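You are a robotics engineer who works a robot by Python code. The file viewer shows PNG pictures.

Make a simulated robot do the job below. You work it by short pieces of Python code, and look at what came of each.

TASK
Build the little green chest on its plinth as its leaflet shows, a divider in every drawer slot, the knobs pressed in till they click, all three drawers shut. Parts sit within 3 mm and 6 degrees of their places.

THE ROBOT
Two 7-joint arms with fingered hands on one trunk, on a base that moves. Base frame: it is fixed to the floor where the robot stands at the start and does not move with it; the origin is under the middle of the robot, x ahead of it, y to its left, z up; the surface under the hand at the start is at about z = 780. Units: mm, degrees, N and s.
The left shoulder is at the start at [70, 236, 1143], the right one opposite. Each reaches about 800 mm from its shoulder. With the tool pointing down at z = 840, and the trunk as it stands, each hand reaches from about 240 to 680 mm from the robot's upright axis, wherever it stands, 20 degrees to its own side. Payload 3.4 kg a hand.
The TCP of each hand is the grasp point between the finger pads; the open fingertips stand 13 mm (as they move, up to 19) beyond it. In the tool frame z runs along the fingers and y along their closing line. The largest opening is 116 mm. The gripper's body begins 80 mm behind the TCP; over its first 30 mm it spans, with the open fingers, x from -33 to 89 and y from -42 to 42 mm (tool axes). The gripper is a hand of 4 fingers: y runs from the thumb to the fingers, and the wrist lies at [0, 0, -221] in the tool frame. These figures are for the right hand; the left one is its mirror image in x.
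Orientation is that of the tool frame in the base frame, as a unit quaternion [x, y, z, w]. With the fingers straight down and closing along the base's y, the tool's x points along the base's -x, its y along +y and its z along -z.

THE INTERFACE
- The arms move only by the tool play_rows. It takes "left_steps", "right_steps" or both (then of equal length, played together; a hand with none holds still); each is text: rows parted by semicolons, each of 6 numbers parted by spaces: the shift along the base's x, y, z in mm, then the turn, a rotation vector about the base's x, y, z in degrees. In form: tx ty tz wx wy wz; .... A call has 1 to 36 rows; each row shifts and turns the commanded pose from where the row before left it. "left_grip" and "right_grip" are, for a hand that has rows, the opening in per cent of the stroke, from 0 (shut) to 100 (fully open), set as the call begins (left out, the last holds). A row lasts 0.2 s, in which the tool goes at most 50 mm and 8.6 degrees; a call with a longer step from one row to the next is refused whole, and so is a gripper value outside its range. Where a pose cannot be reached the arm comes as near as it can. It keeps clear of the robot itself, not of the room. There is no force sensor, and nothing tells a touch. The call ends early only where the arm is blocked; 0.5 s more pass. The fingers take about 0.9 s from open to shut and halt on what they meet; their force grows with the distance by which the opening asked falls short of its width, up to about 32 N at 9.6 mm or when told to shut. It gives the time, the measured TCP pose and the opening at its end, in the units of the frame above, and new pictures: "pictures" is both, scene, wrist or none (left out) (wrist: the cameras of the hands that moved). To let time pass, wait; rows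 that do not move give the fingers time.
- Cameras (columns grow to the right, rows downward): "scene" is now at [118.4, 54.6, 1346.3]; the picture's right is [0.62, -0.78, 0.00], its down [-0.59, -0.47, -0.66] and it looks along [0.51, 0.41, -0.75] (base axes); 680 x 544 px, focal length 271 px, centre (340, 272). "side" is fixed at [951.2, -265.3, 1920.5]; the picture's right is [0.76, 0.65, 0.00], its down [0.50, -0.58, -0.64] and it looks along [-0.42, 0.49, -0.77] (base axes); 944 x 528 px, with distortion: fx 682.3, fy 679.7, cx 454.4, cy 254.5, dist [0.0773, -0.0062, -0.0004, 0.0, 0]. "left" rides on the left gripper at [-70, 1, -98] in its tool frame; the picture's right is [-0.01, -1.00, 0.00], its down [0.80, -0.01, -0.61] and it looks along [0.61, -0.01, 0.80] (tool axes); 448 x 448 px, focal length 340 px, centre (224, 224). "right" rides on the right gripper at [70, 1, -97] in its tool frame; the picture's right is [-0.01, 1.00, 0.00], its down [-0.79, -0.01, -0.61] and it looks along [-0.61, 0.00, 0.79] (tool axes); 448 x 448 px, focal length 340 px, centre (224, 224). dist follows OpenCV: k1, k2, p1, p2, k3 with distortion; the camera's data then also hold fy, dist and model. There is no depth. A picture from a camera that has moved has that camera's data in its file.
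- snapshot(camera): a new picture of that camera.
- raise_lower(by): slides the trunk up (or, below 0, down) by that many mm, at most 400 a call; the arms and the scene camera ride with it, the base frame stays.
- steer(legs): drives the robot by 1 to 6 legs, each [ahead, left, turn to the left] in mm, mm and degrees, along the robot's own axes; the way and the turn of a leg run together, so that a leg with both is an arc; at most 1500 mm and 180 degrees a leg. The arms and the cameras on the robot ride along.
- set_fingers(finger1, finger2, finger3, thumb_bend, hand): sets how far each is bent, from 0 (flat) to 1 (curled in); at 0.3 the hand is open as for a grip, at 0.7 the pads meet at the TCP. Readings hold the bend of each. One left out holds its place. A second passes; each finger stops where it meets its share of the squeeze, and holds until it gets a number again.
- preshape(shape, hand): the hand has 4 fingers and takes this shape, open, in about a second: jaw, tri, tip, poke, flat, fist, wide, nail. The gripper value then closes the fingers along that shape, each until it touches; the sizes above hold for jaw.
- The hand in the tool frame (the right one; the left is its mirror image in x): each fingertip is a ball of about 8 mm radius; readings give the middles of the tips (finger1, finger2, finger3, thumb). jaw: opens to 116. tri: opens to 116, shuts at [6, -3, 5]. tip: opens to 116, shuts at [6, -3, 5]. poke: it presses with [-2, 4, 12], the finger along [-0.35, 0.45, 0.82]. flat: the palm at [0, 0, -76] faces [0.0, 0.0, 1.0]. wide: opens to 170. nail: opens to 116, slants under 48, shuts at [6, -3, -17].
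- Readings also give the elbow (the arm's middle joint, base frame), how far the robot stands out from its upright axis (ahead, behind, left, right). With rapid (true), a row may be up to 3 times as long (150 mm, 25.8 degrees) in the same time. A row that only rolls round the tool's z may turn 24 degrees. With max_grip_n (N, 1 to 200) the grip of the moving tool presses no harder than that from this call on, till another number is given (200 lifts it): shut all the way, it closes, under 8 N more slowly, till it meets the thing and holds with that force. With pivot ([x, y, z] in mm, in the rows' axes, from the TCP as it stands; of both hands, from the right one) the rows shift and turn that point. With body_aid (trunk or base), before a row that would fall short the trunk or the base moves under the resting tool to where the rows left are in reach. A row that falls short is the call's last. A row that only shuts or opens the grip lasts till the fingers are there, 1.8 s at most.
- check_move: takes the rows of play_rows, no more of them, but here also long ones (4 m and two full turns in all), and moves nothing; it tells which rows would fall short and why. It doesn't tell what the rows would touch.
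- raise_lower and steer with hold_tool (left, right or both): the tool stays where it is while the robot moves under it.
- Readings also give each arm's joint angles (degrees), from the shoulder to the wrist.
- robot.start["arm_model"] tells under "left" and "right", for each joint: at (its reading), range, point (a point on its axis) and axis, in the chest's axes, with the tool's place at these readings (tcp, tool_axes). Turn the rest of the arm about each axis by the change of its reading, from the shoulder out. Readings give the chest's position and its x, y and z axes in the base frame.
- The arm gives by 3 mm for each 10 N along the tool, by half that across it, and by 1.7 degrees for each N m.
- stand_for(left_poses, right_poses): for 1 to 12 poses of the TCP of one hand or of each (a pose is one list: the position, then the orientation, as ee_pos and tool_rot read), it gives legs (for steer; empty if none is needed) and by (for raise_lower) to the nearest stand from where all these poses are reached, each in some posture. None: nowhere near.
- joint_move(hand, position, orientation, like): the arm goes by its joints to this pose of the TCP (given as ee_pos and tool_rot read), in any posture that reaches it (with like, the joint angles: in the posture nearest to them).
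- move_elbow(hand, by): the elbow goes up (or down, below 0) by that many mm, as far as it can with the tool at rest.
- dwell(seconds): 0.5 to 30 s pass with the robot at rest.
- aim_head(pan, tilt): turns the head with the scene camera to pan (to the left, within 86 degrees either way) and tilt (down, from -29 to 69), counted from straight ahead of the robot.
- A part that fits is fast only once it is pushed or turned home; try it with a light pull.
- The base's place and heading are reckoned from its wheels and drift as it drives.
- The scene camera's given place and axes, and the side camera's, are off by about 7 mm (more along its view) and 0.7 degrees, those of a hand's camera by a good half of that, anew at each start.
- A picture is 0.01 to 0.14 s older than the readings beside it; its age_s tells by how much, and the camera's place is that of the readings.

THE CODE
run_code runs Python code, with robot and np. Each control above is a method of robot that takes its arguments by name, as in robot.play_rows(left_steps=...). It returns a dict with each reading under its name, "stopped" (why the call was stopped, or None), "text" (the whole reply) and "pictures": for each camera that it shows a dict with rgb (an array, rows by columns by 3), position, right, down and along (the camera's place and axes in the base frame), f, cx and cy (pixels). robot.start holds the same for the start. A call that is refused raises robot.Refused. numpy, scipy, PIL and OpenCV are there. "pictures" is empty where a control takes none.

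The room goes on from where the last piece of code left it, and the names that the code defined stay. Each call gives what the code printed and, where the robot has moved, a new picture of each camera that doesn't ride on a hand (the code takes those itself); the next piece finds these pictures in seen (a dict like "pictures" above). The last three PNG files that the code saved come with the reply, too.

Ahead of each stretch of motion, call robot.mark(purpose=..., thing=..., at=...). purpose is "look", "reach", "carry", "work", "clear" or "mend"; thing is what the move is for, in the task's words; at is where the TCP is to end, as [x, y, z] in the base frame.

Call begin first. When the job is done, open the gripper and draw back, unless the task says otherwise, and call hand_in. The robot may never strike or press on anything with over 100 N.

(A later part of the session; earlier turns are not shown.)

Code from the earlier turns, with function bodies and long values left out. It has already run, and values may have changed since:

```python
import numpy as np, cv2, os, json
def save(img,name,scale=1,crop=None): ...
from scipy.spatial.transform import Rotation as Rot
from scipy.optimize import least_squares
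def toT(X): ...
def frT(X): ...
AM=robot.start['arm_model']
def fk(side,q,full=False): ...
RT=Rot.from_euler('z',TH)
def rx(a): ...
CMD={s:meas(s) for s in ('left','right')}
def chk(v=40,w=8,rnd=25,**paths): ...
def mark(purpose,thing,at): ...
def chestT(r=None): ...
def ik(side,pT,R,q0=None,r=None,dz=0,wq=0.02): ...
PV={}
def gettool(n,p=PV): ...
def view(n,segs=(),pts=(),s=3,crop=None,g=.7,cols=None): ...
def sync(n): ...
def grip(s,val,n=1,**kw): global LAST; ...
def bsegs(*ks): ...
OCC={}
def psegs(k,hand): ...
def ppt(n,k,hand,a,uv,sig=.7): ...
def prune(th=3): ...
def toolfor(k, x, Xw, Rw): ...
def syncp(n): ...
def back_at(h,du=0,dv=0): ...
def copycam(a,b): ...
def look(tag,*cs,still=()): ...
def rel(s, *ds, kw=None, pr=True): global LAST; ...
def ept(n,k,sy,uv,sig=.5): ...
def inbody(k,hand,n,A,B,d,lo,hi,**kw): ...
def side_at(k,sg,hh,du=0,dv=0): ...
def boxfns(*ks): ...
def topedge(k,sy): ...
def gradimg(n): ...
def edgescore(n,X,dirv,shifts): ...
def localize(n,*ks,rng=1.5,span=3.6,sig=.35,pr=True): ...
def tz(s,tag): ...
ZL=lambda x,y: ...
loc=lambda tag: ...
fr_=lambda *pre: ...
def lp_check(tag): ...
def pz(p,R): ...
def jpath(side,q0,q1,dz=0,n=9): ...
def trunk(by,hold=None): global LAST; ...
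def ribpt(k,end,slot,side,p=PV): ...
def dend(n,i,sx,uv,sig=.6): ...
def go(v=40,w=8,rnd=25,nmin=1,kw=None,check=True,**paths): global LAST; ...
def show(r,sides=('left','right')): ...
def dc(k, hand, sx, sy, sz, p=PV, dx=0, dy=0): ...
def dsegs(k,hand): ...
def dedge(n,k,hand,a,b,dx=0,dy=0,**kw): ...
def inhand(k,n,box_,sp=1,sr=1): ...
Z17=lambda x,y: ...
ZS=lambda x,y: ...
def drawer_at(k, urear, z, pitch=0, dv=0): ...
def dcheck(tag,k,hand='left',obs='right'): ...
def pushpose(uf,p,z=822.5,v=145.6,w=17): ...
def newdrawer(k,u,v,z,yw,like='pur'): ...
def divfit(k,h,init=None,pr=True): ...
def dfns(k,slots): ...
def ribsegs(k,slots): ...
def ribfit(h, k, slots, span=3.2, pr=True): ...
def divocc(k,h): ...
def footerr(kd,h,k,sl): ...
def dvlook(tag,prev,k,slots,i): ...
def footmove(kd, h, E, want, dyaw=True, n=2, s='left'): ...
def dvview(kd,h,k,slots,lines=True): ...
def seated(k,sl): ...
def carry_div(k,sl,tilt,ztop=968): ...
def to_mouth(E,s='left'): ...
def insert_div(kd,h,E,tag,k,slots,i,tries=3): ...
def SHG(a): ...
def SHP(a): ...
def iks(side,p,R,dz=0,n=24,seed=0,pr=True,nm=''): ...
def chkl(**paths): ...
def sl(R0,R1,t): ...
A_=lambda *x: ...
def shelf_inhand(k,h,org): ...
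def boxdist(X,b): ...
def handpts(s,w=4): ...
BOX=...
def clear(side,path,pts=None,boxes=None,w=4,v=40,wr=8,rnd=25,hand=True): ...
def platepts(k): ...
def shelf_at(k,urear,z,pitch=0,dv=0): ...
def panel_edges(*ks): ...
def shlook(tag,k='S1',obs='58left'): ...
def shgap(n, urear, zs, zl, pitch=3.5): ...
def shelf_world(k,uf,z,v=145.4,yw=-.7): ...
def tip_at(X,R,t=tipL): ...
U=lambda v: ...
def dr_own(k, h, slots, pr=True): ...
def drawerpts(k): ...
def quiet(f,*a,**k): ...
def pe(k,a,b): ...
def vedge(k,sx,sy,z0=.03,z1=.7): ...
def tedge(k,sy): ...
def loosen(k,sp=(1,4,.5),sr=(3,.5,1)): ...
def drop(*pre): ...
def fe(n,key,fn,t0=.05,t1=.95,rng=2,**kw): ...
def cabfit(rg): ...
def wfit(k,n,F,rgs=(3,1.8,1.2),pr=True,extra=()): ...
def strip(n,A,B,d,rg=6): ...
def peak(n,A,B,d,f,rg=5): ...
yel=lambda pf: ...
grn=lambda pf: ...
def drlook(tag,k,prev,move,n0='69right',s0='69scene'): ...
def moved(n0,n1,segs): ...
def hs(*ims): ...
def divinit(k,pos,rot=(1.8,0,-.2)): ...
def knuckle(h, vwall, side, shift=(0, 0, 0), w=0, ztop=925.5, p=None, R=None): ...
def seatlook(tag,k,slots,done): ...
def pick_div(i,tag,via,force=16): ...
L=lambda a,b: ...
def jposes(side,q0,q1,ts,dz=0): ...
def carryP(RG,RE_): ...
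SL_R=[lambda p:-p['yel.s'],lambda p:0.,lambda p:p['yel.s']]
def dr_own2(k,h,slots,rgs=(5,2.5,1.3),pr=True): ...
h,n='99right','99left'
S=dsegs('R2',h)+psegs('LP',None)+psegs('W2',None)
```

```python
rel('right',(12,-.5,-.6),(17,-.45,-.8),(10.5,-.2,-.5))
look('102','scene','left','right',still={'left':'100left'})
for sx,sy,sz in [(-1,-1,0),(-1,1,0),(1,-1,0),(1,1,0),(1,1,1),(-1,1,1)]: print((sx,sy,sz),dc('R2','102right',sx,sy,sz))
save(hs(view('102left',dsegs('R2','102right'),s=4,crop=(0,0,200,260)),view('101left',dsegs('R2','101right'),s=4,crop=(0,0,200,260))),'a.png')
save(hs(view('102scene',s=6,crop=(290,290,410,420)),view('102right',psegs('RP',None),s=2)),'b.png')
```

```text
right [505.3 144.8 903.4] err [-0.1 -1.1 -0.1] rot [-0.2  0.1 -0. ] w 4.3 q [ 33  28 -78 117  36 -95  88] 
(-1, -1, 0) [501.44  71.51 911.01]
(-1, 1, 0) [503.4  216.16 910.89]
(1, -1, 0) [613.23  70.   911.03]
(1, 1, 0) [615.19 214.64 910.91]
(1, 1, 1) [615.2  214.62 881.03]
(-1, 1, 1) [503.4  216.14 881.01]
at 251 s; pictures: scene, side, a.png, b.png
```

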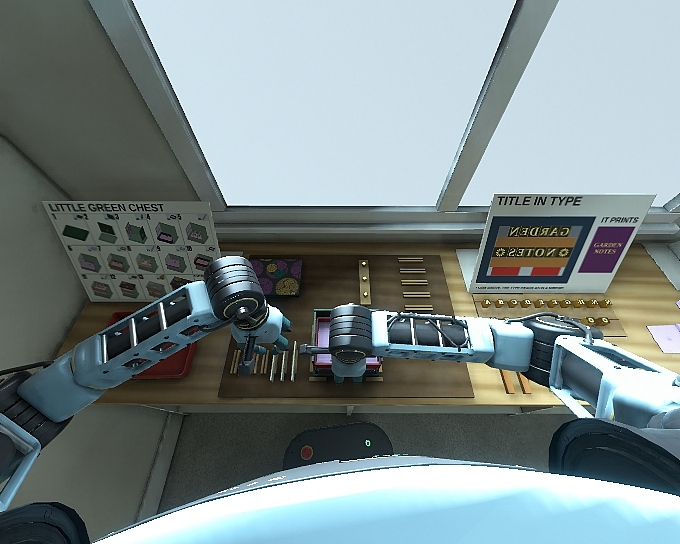

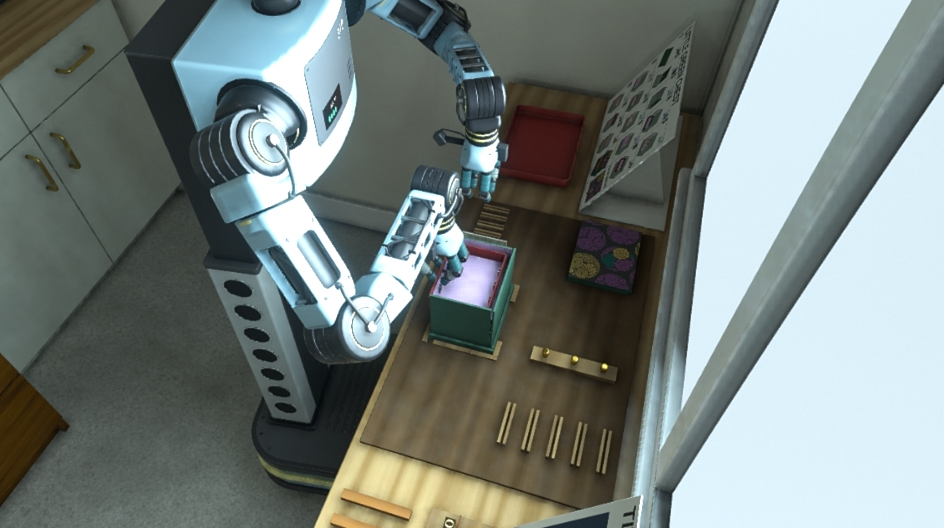

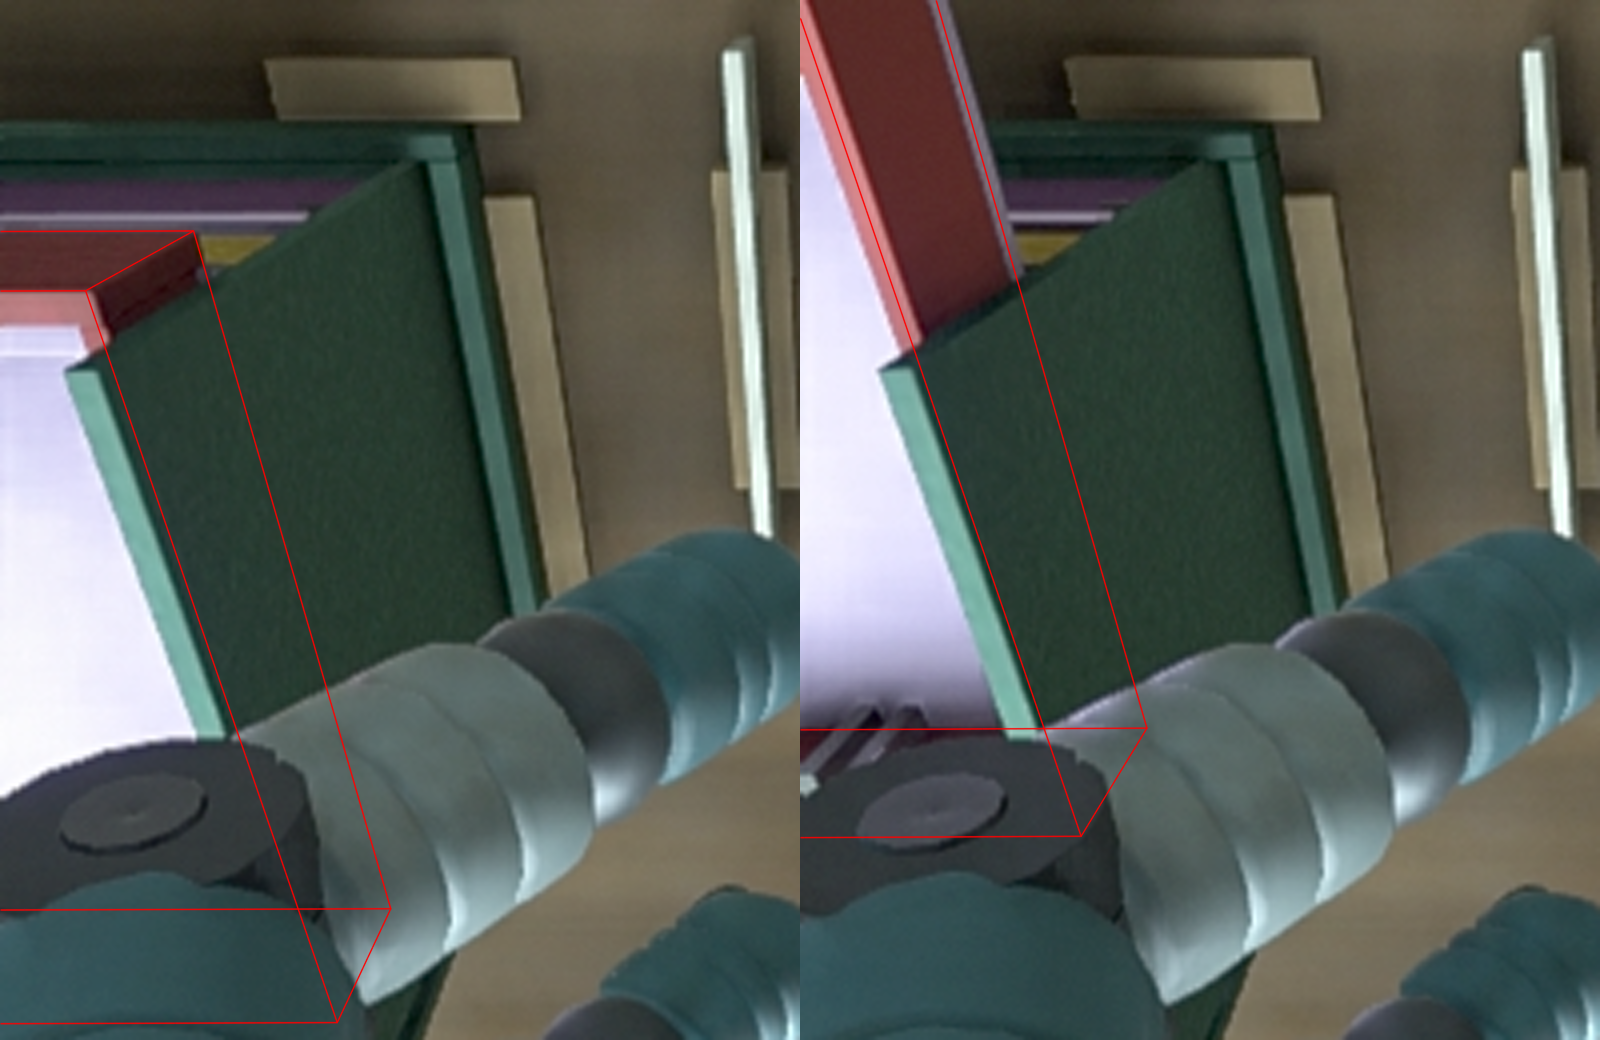

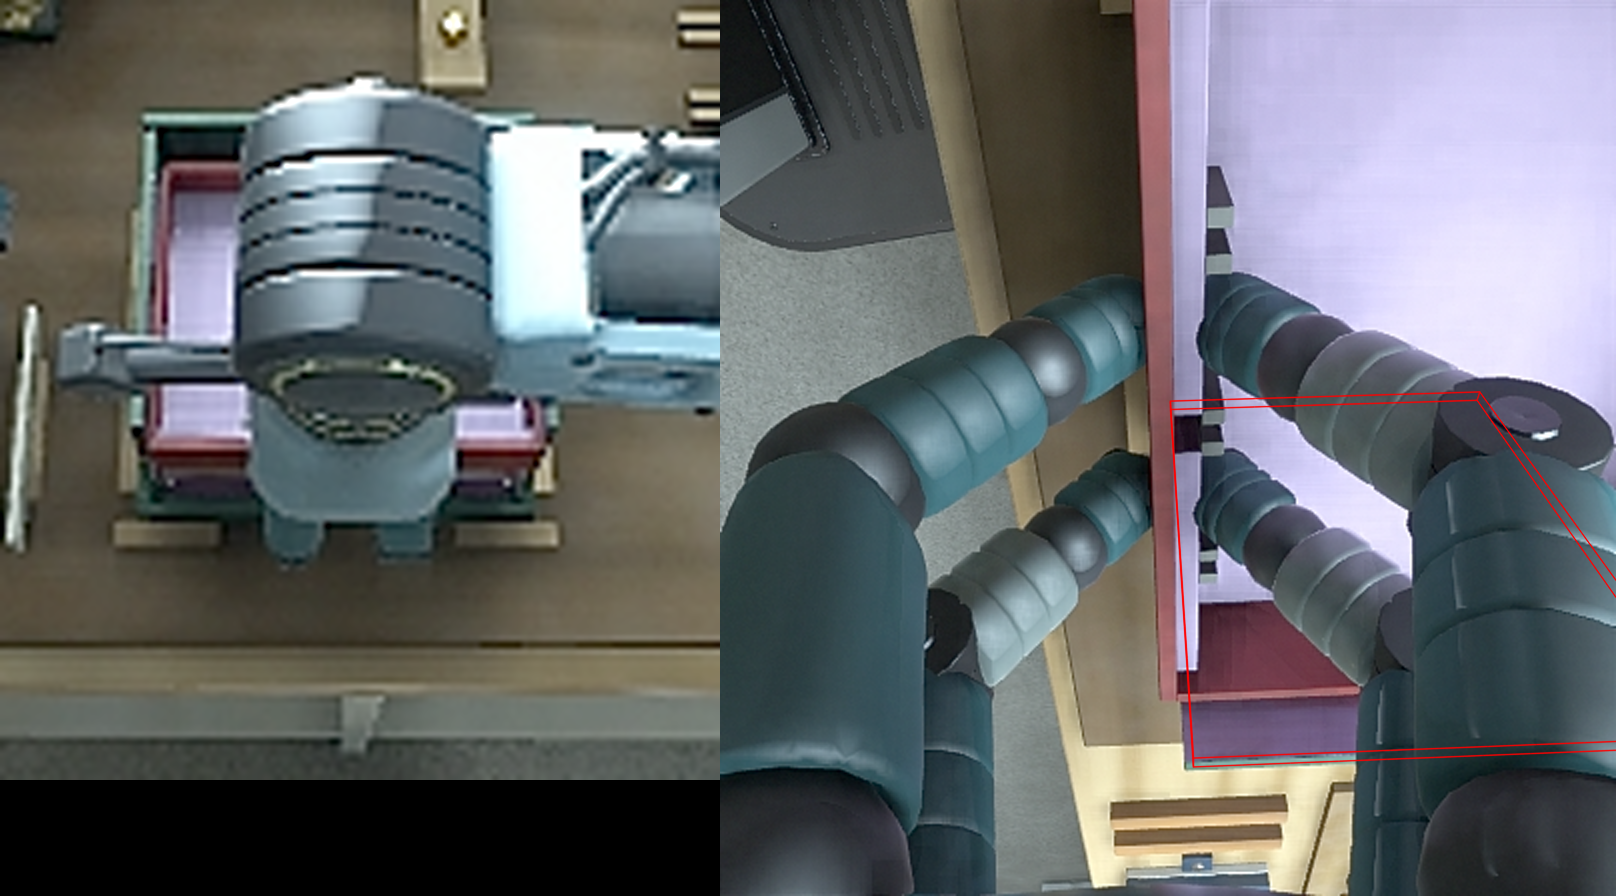

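```python
rel('right',(3.8,.6,0),(3.0,.4,0))
look('103','scene','left','right',still={'left':'100left'})
for sx,sy,sz in [(-1,-1,0),(-1,1,0),(1,-1,0),(1,1,0),(1,1,1),(-1,1,1)]: print((sx,sy,sz),dc('R2','103right',sx,sy,sz))
save(hs(view('103left',dsegs('R2','103right'),s=6,crop=(0,10,130,140)),view('101left',s=6,crop=(0,10,130,140))),'a.png')
save(hs(view('103scene',s=6,crop=(290,290,410,420)),view('103right',s=8,crop=(200,310,300,400))),'b.png')
```

```text
right [512.4 145.7 903.4] err [ 0.2 -1.3 -0.1] rot [-0.   0.1 -0. ] w 4.0 q [ 33  28 -78 116  36 -95  87] 
(-1, -1, 0) [507.64  72.82 911.03]
(-1, 1, 0) [509.51 217.47 910.76]
(1, -1, 0) [619.44  71.38 910.88]
(1, 1, 0) [621.3  216.03 910.61]
(1, 1, 1) [621.26 215.97 880.73]
(-1, 1, 1) [509.47 217.41 880.87]
at 252 s; pictures: scene, side, a.png, b.png
```

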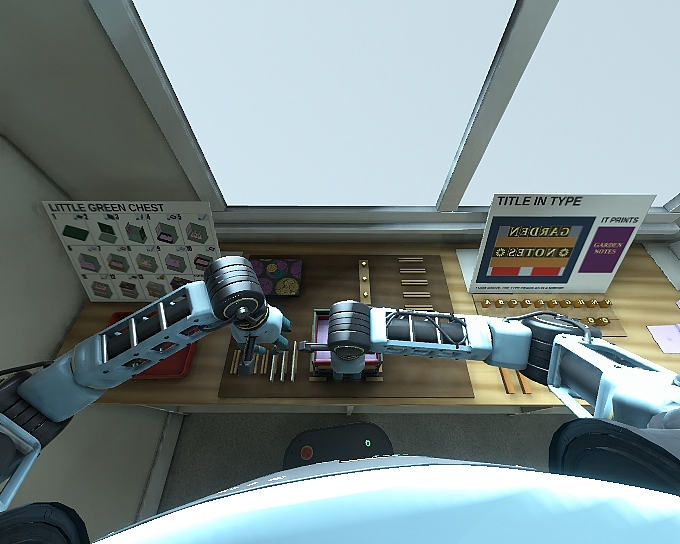

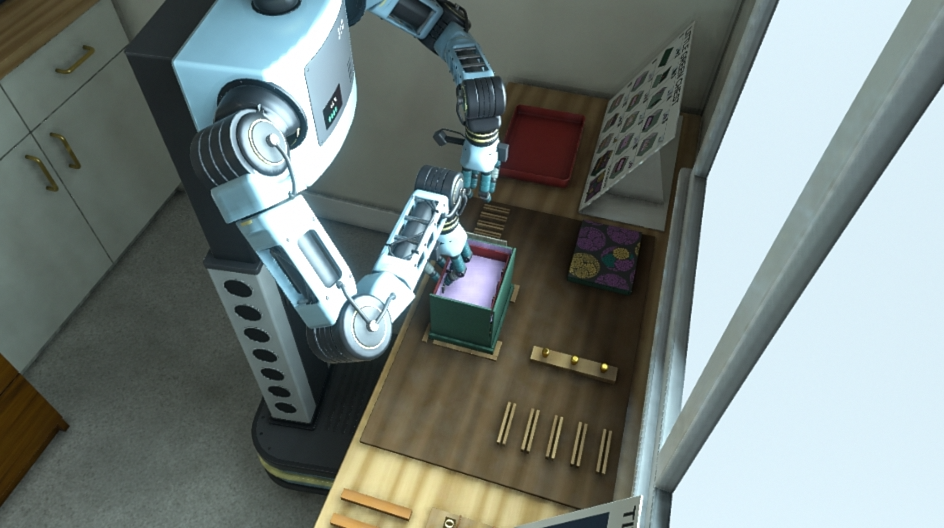

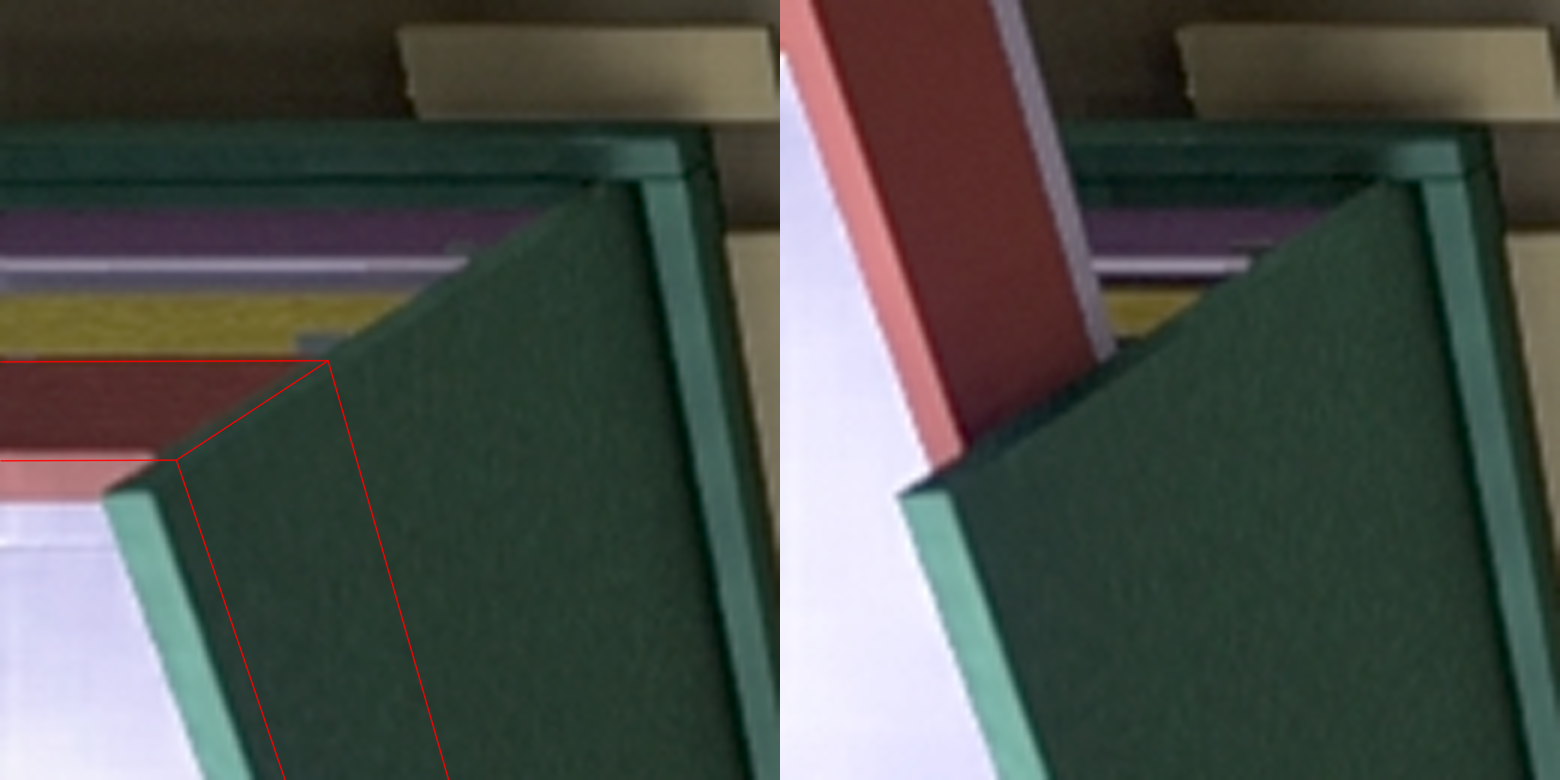

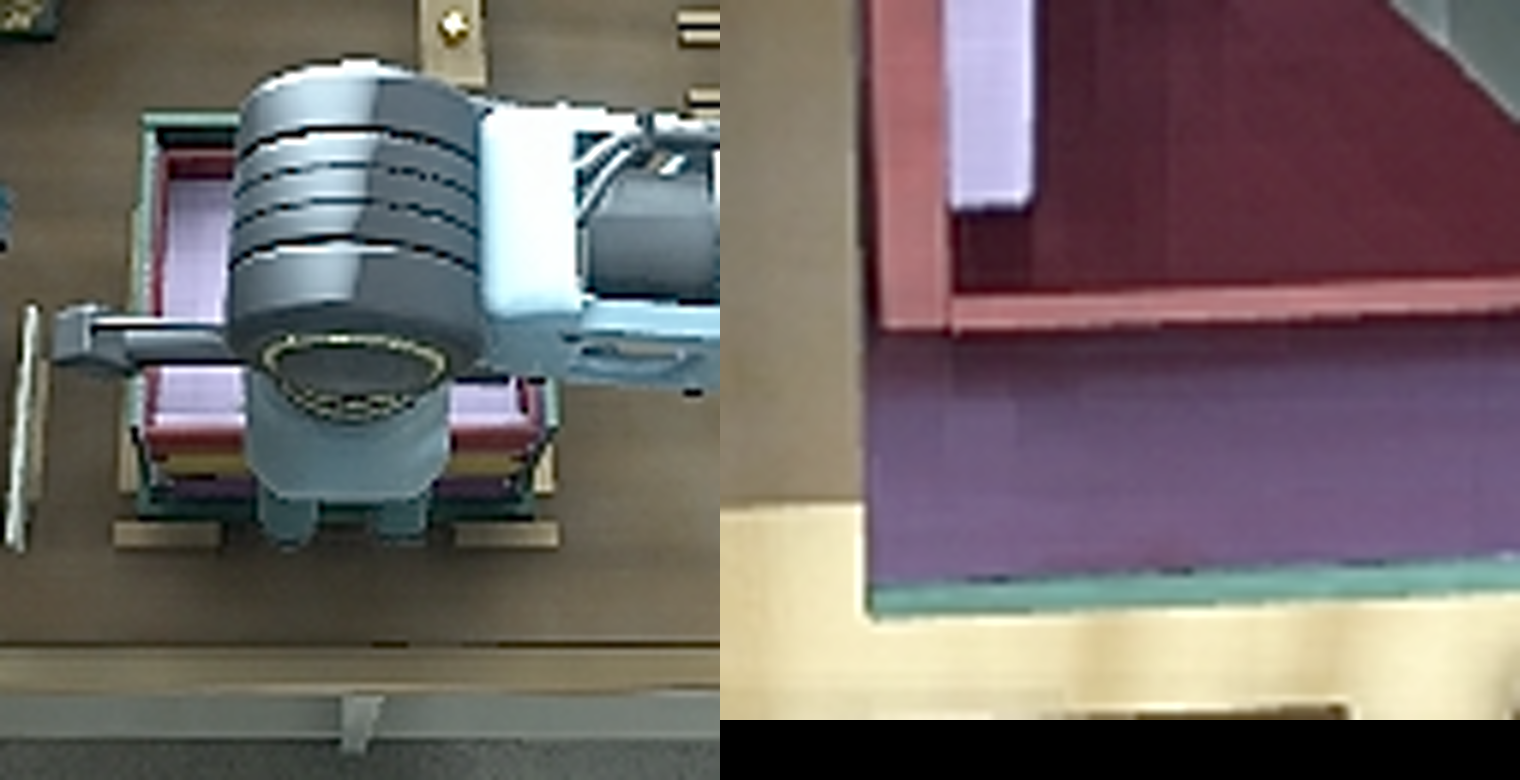

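```python
print([s(PV) for s in SL_R])
```

```text
[-34.2, 0.0, 34.2]
at 252 s; pictures: none, as the robot has not moved
```

```python
def Rzx(z,x):
    z=np.asarray(z,float);z=z/np.linalg.norm(z);x=np.asarray(x,float);x=x-z*(x@z);x/=np.linalg.norm(x);return Rot.from_matrix(np.stack([x,np.cross(z,x),z],1))
def KP(th,az):  # knob pick: wrist and camera lean to the side the hand comes from; az = heading of the fingers
    t,a=np.radians([th,az]);d=np.array([np.cos(a),np.sin(a),0]);return Rzx(d*np.sin(t)+[0,0,-np.cos(t)],-d)
def KI(th,roll=0):  # knob insertion, camera on top
    t=np.radians(th);return rx(roll)*Rzx([np.cos(t),0,-np.sin(t)],[0,0,1])
for dz in (0,-60):
    print('dz',dz)
    for az in (0,30,60,90):
        for u in (731,841): iks('right',[u,85,810],KP(25,az),dz=dz,n=10,nm=f'pick az{az} u{u}')
    for roll in (0,30,60):
        for z in (819,897): iks('right',[500,144.5,z],KI(25,roll),dz=dz,n=10,nm=f'ins roll{roll} z{z}')
for dz in (0,-200):
    for a,p in ((92,[420,10,915]),(60,[440,60,915]),(130,[600,10,920])): iks('right',p,SHP(a),dz=dz,n=10,nm=f'obs {a} dz{dz}')
```

```text
dz 0
    pick az0 u731 [  35   25  -73   78 -161   61  160] margin 3 elbow [ 477. -147. 1127.] 2
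    pick az0 u731 [ 40  26 -81  78  22 -59 -16] margin 49 elbow [ 491. -149. 1140.] 7
    pick az0 u841 [ 35 -11   0  36 161  49 111] margin 3 elbow [ 480.    0. 1130.] 2
    pick az0 u841 [  60    7 -108   36   61  -38  -30] margin 30 elbow [ 544.  -55. 1190.] 7
    pick az30 u731 [  29   29  -62   79 -150   50  116] margin 14 elbow [ 455. -169. 1119.] 3
    pick az30 u731 [ 38  32 -76  79  34 -46 -55] margin 55 elbow [ 480. -178. 1143.] 5
    pick az30 u841 [  54   14  -88   38 -111   34   98] margin 36 elbow [ 535.  -86. 1175.] 4
    pick az30 u841 [ 58  14 -99  38  77 -31 -81] margin 36 elbow [ 542.  -84. 1185.] 4
    pick az60 u731 [  48   34  -87   72 -114   36   78] margin 50 elbow [ 504. -183. 1171.] 4
    pick az60 u731 [  36   32  -68   72   58  -44 -109] margin 55 elbow [ 478. -179. 1141.] 4
    pick az60 u841 none
    pick az90 u731 [ 49  28 -83  57 -89  47  24] margin 51 elbow [ 516. -156. 1169.] 6
    pick az90 u731 [  49   28  -83   57   91  -47 -156] margin 16 elbow [ 516. -155. 1169.] 2
    pick az90 u841 none
    ins roll0 z819 [-19  11 -62  82  94  67  19] margin 34 elbow [ 238. -109. 1070.] 3
    ins roll0 z819 [  11   15 -101   82  -53  -92 -152] margin 20 elbow [ 360. -112. 1065.] 5
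    ins roll0 z897 [-26  15 -60 102  96  67   4] margin 38 elbow [ 210. -132. 1083.] 3
    ins roll0 z897 [  16   20 -105  102  -50 -102 -162] margin 10 elbow [ 387. -135. 1076.] 5
    ins roll30 z819 [-16  20 -67  84  91  59  55] margin 43 elbow [ 256. -149. 1074.] 5
    ins roll30 z819 [ -19   18  -62   84  -93  -56 -125] margin 41 elbow [ 242. -145. 1076.] 5
    ins roll30 z897 [-23  25 -63 106  95  59  39] margin 38 elbow [ 232. -178. 1090.] 5
    ins roll30 z897 [ -26   24  -60  106  -87  -56 -141] margin 31 elbow [ 221. -174. 1093.] 5
    ins roll60 z819 [ -8  23 -78  77  82  63  98] margin 46 elbow [ 291. -161. 1072.] 4
    ins roll60 z819 [ -13   22  -70   77 -105  -59  -81] margin 45 elbow [ 272. -158. 1074.] 6
    ins roll60 z897 [  1  34 -90 101  96  71  83] margin 43 elbow [ 329. -202. 1090.] 4
    ins roll60 z897 [ -22   29  -63  101 -101  -53  -96] margin 43 elbow [ 243. -195. 1095.] 6
dz -60
    pick az0 u731 [  33   28  -64   90 -161   72  154] margin 3 elbow [ 469. -163. 1067.] 2
    pick az0 u731 [ 46  32 -81  90  27 -67 -15] margin 48 elbow [ 504. -173. 1104.] 7
    pick az0 u841 [  50   17  -70   57 -147   58  143] margin 17 elbow [ 527. -103. 1106.] 3
    pick az0 u841 [  67   18 -105   57   55  -48  -23] margin 41 elbow [ 561. -102. 1163.] 6
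    pick az30 u731 [  34   36  -65   92 -146   58  121] margin 18 elbow [ 469. -196. 1084.] 3
    pick az30 u731 [ 53  39 -90  92  41 -49 -45] margin 52 elbow [ 511. -203. 1135.] 5
    pick az30 u841 [  60   24  -90   58 -117   42  110] margin 47 elbow [ 545. -133. 1143.] 4
    pick az30 u841 [  66   24 -100   58   70  -38  -67] margin 47 elbow [ 555. -131. 1160.] 4
    pick az60 u731 [  58   41  -94   85 -112   39   87] margin 52 elbow [ 518. -209. 1153.] 5
    pick az60 u731 [  34   36  -58   85   54  -55 -105] margin 59 elbow [ 469. -198. 1085.] 3
    pick az60 u841 [ 59  21 -83  44 -92  45  53] margin 42 elbow [ 547. -119. 1140.] 5
    pick az60 u841 [  59   21  -84   44   89  -45 -127] margin 42 elbow [ 547. -119. 1140.] 3
    pick az90 u731 [ 51  36 -78  72 -95  54  34] margin 59 elbow [ 514. -188. 1128.] 6
    pick az90 u731 [  54   36  -84   72   88  -51 -145] margin 27 elbow [ 520. -189. 1137.] 2
    pick az90 u841 none
    ins roll0 z819 [-25  14 -61  98  96  67   7] margin 37 elbow [ 216. -128. 1020.] 3
    ins roll0 z819 [  15   19 -104   98  -51  -99 -160] margin 12 elbow [ 381. -131. 1013.] 5
    ins roll0 z897 [-30  16 -60 115  97  68  -7] margin 29 elbow [ 192. -138. 1033.] 3
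    ins roll0 z897 [  22   22 -107  115  -48 -110 -169] margin 3 elbow [ 409. -138. 1024.] 3
    ins roll30 z819 [-22  24 -64 101  94  59  43] margin 43 elbow [ 237. -173. 1027.] 5
    ins roll30 z819 [ -25   23  -60  101  -89  -56 -138] margin 34 elbow [ 224. -168. 1029.] 5
    ins roll30 z897 [  4  34 -92 119 114  84  35] margin 25 elbow [ 340. -200. 1030.] 3
    ins roll30 z897 [  12   33 -100  119  -62  -89 -142] margin 25 elbow [ 370. -194. 1032.] 5
    ins roll60 z819 [-13  30 -73  96  84  60  86] margin 48 elbow [ 277. -194. 1028.] 4
    ins roll60 z819 [ -20   28  -65   96 -102  -54  -93] margin 46 elbow [ 249. -188. 1030.] 6
    ins roll60 z897 [  1  39 -90 116 100  73  73] margin 28 elbow [ 333. -223. 1043.] 4
    ins roll60 z897 [  13   38 -103  115  -74  -81 -105] margin 29 elbow [ 374. -214. 1045.] 6
    obs 92 dz0 [  6  66 -81  88   1  67  14] margin 48 elbow [ 358. -308. 1196.] 7
    obs 60 dz0 [  6  60 -96  98  47  61 -26] margin 46 elbow [ 351. -294. 1172.] 7
    obs 60 dz0 [  30   55 -126   98 -118  -71  147] margin 21 elbow [ 406. -276. 1172.] 1
    obs 130 dz0 none
    obs 92 dz-200 [ 29 104 -94 133   4  59  23] margin 11 elbow [ 321. -348. 1166.] 6
    obs 92 dz-200 [  90  118 -144  133  159  -62 -132] margin 3 elbow [ 229. -336. 1109.] 1
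    obs 60 dz-200 none
    obs 130 dz-200 [ 63  56 -90  76 -15 100  64] margin 15 elbow [ 490. -267. 1053.] 5
    obs 130 dz-200 [  30   45  -35   76  140 -110  -96] margin 5 elbow [ 452. -241.  967.] 2
at 252 s; pictures: none, as the robot has not moved
```

```python
sync('103right');p0,R0=CMD['right'];print(p0)
print(BOX)
ROB2=np.array([425.,12,915])
qa,e,_=ik('right',p0+[0,0,50],R0);print(qa.round(),e)
qb,e,_=ik('right',ROB2,SHP(92),q0=[6,66,-81,88,1,67,14]);print(qb.round(),e)
JP=jposes('right',qa,qb,[.2,.4,.6,.8])
for p,R in JP: print(p.round(),R.apply([0,0,1]).round(2),R.apply([1,0,0]).round(2))
pathR=[(p0+[0,0,45],R0),(np.array([500,110,962.]),JP[0][1]),(np.array([480,70,962.]),JP[1][1]),(np.array([458,40,950.]),JP[2][1]),(np.array([438,20,932.]),JP[3][1]),(ROB2,SHP(92))]
clear('right',pathR[1:],w=18,boxes=BOX);chk(right=pathR)
```

```text
[511.37 145.26 903.63]
{'cab': (503, 633, 60, 230, 780, 926), 'mat': (440, 900, -600, 800, 700, 787.5), 'lid': (736, 867, 281, 452, 780, 804), 'knobs': (715, 857, 68, 102, 780, 816), 'sill': (905, 1000, -600, 900, 700, 895), 'divs': (492, 594, 276, 338, 780, 812)}
[  36.   27.  -74.  121.   41. -102.   89.] 0.0015592081631408256
[  7.  65. -81.  88.   1.  66.  15.] 0.00033004364152178646
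[548. 178. 894.] [ 0.13  0.33 -0.93] [-0.15  0.94  0.31]
[575. 177. 861.] [ 0.26  0.59 -0.76] [-0.42  0.78  0.46]
[566. 148. 855.] [ 0.3   0.8  -0.53] [-0.73  0.54  0.41]
[512.  94. 872.] [ 0.19  0.95 -0.27] [-0.94  0.25  0.22]
18 rows {'cab': [(-9, 0.0)]}
19 rows: right hand would fall short: row 7, 8 (row 7: joint 4 at its end (1 is at the shoulder); short by 13.0 mm and 7.0 degrees; another posture of the arm reaches the last pose; with body_aid the robot looks for a place from which the rows are in reach)
right fingertips at the last pose, as now bent (base frame): [[367.0, 176.0, 926.0], [401.0, 192.0, 926.0], [401.0, 192.0, 908.0], [367.0, 176.0, 908.0]]
at 252 s; pictures: scene, side
```

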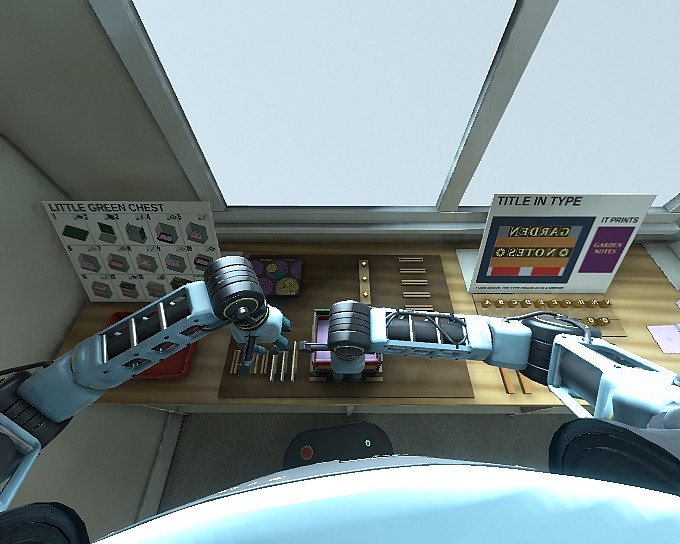

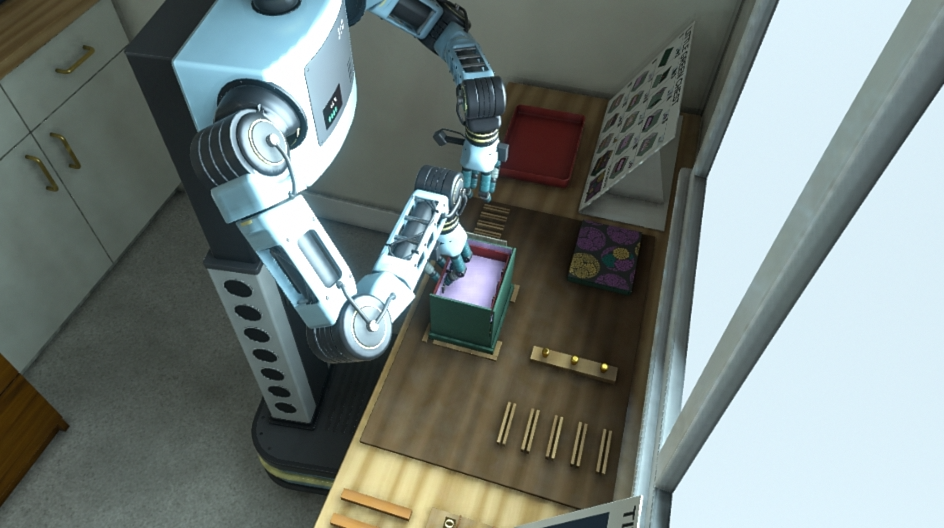

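```python
def wpath(side,qa,qb,wps,dz=0,pr=True):
    # wrist joints interpolated, shoulder and elbow solved for the given TCP places
    o,A=chestT();o=o+[0,0,dz];out=[];rg=np.array(AM[side]['range'])
    for t,P in wps:
        q=np.array(qa,float)*(1-t)+np.array(qb,float)*t;pc_=A.T@(frT(np.asarray(P,float))-o)
        f=lambda x:np.r_[fk(side,np.r_[x,q[4:]])[0]-pc_,.3*(x-q[:4])]
        x=least_squares(f,q[:4],bounds=(rg[:4,0]+5,rg[:4,1]-5)).x;qq=np.r_[x,q[4:]];X,Q=fk(side,qq);R=RT.inv()*Rot.from_matrix(A@Q);out.append((np.asarray(P,float),R))
        if pr: print(t,qq.round(),toT(A@X+o).round(),R.apply([0,0,1]).round(2),R.apply([1,0,0]).round(2))
    return out
W=wpath('right',qa,qb,[(.2,[522,105,965]),(.4,[528,50,945]),(.6,[515,15,920]),(.8,[475,5,912])])
pathR=[(p0+[0,0,48],R0)]+W+[(ROB2,SHP(92))]
keep=CMD['right'];CMD['right']=pathR[0];clear('right',pathR[1:],w=18,boxes=BOX);CMD['right']=keep;chk(right=pathR)
```

```text
0.2 [ 31.  56. -74. 139.  33. -69.  74.] [522. 106. 964.] [ 0.2   0.35 -0.91] [-0.25  0.92  0.3 ]
0.4 [ 24.  77. -77. 138.  25. -35.  60.] [528.  51. 944.] [ 0.28  0.52 -0.81] [-0.49  0.8   0.34]
0.6 [ 17.  83. -79. 126.  17.  -1.  45.] [515.  16. 919.] [ 0.27  0.71 -0.66] [-0.75  0.58  0.31]
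0.8 [ 11.  80. -81. 110.   9.  33.  30.] [475.   5. 911.] [ 0.15  0.91 -0.39] [-0.94  0.25  0.22]
18 rows {'cab': [(2, 7.2)]}
19 rows: every row is in reach
right fingertips at the last pose, as now bent (base frame): [[367.0, 176.0, 926.0], [401.0, 192.0, 926.0], [401.0, 192.0, 908.0], [367.0, 176.0, 908.0]]
at 252 s; pictures: scene, side
```

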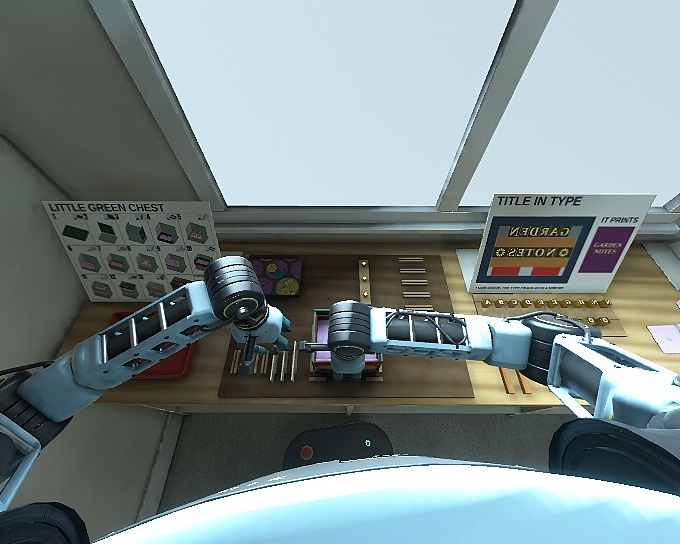

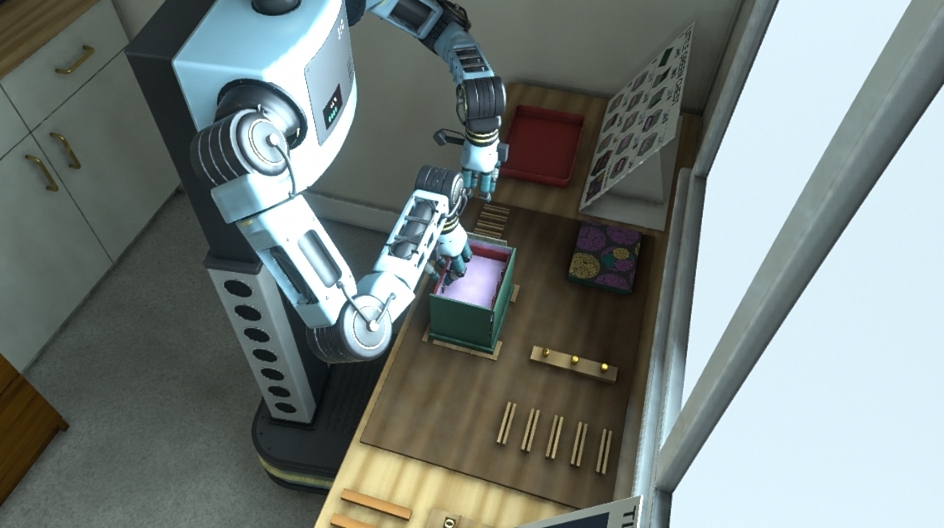

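```python
W=wpath('right',qa,qb,[(.14,[528,95,966]),(.36,[538,15,952]),(.6,[518,-18,922]),(.8,[475,-10,912])])
pathR=[(p0+[0,0,50],R0)]+W+[(ROB2,SHP(92))]
keep=CMD['right'];CMD['right']=pathR[0];clear('right',pathR[1:],w=18,boxes=BOX);CMD['right']=keep;r=chk(right=pathR)
```

```text
0.14 [ 33.  52. -74. 138.  35. -79.  79.] [528.  95. 965.] [ 0.19  0.24 -0.95] [-0.15  0.97  0.21]
0.36 [ 26.  79. -76. 139.  27. -42.  63.] [543.  17. 944.] [ 0.31  0.4  -0.86] [-0.41  0.87  0.26]
0.6 [ 17.  89. -80. 128.  17.  -1.  45.] [518. -17. 921.] [ 0.29  0.65 -0.7 ] [-0.75  0.61  0.27]
0.8 [ 11.  82. -81. 110.   9.  33.  30.] [475. -10. 911.] [ 0.16  0.89 -0.42] [-0.94  0.26  0.21]
18 rows {'cab': [(16, 3.8)]}
19 rows: every row is in reach
right fingertips at the last pose, as now bent (base frame): [[367.0, 176.0, 926.0], [401.0, 192.0, 926.0], [401.0, 192.0, 908.0], [367.0, 176.0, 908.0]]
at 252 s; pictures: scene, side
```

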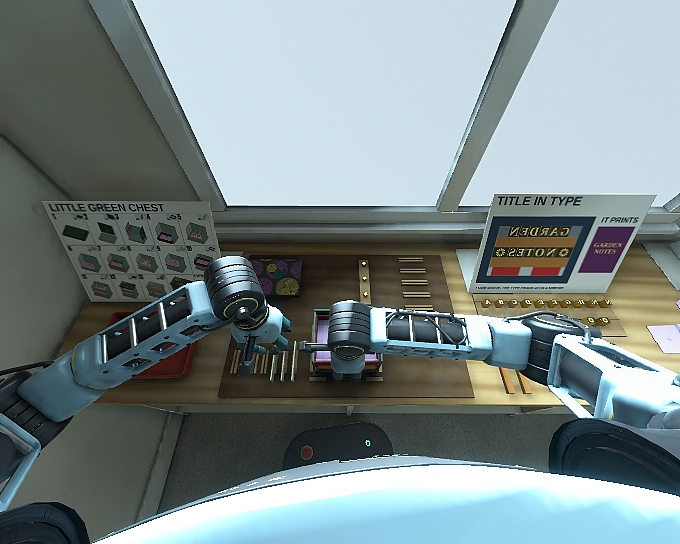

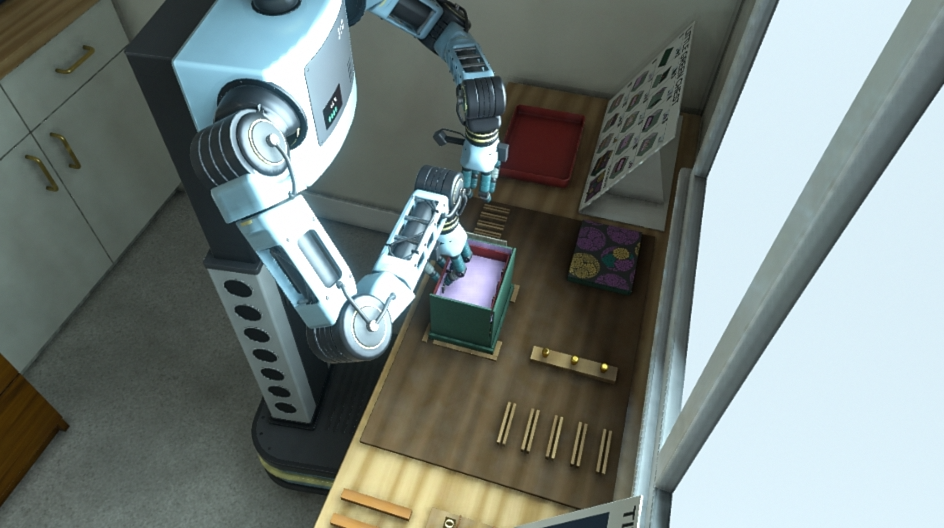

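```python
mark('clear','red drawer',ROB2)
grip('right',16,n=2)
look('104','right','left',still={'left':'100left'})
rel('right',(0,0,10),(0,0,22),(0,0,20))
look('105','right')
clear('right',pathR[1:],w=116,boxes=BOX)
save(hs(view('104right',s=2),view('105right',s=2)),'a.png')
```

```text
right [512.3 145.6 903.7] err [0.9 0.4 0.1] rot [ 0.1 -0.2  0.1] w 19.2 q [ 33  28 -78 116  36 -95  87] 
[[19.1, 18.0, 5.1], [-19.2, 18.0, 5.3], [-18.4, -16.7, 4.8], [19.0, -17.0, 4.5]]
right [510.8 145.  955.8] err [-0.6 -0.3  0.2] rot [-0.4 -0.1 -0. ] w 19.1 q [  36   27  -74  123   41 -103   89] 
18 rows {'cab': [(20, 0.0)]}
at 255 s; pictures: scene, side, a.png
```

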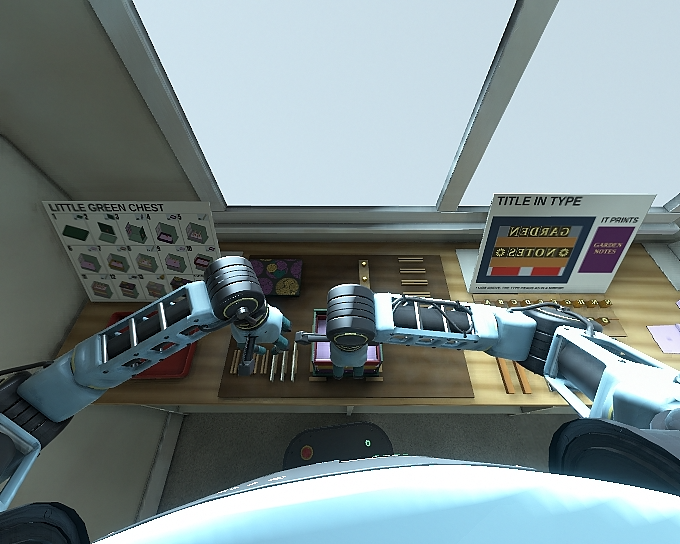

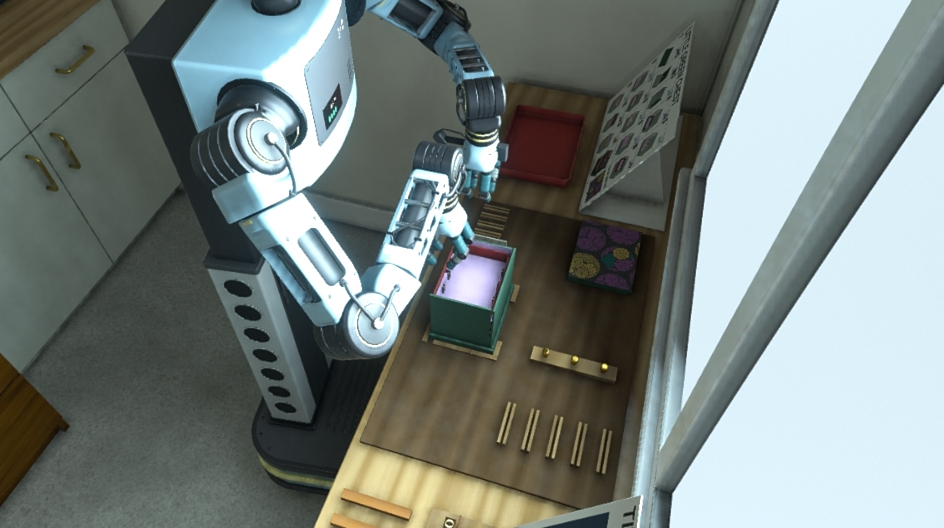

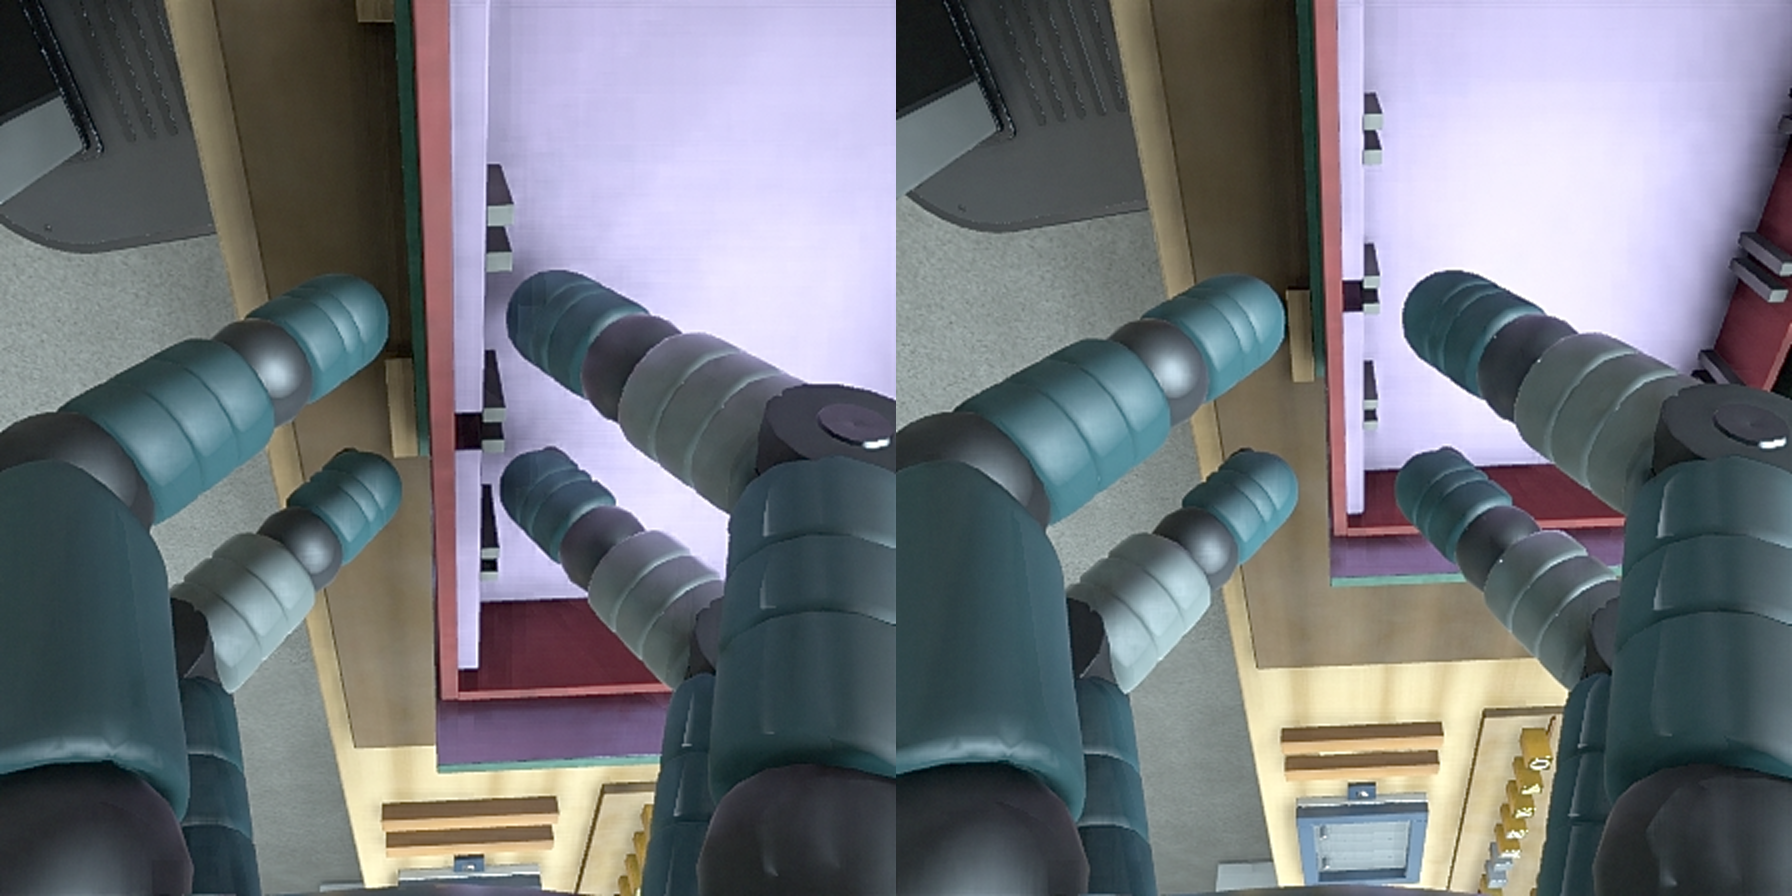

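```python
go(right=pathR[1:],v=40,rnd=25,kw=dict(right_grip=100))
look('106','right','scene')
newdrawer('R3',564.6,144.6,911.6,-0.8)
save(hs(view('106right',s=2),view('106scene',bsegs('R3'),s=7,crop=(290,290,410,410))),'a.png')
```

```text
right [426.   12.4 915.5] err [1.  0.4 0.5] rot [ 0.3 -0.1 -0.2] w 114.9 q [-23  56 -38  88 -23  70  31]
at 260 s; pictures: scene, side, a.png
```

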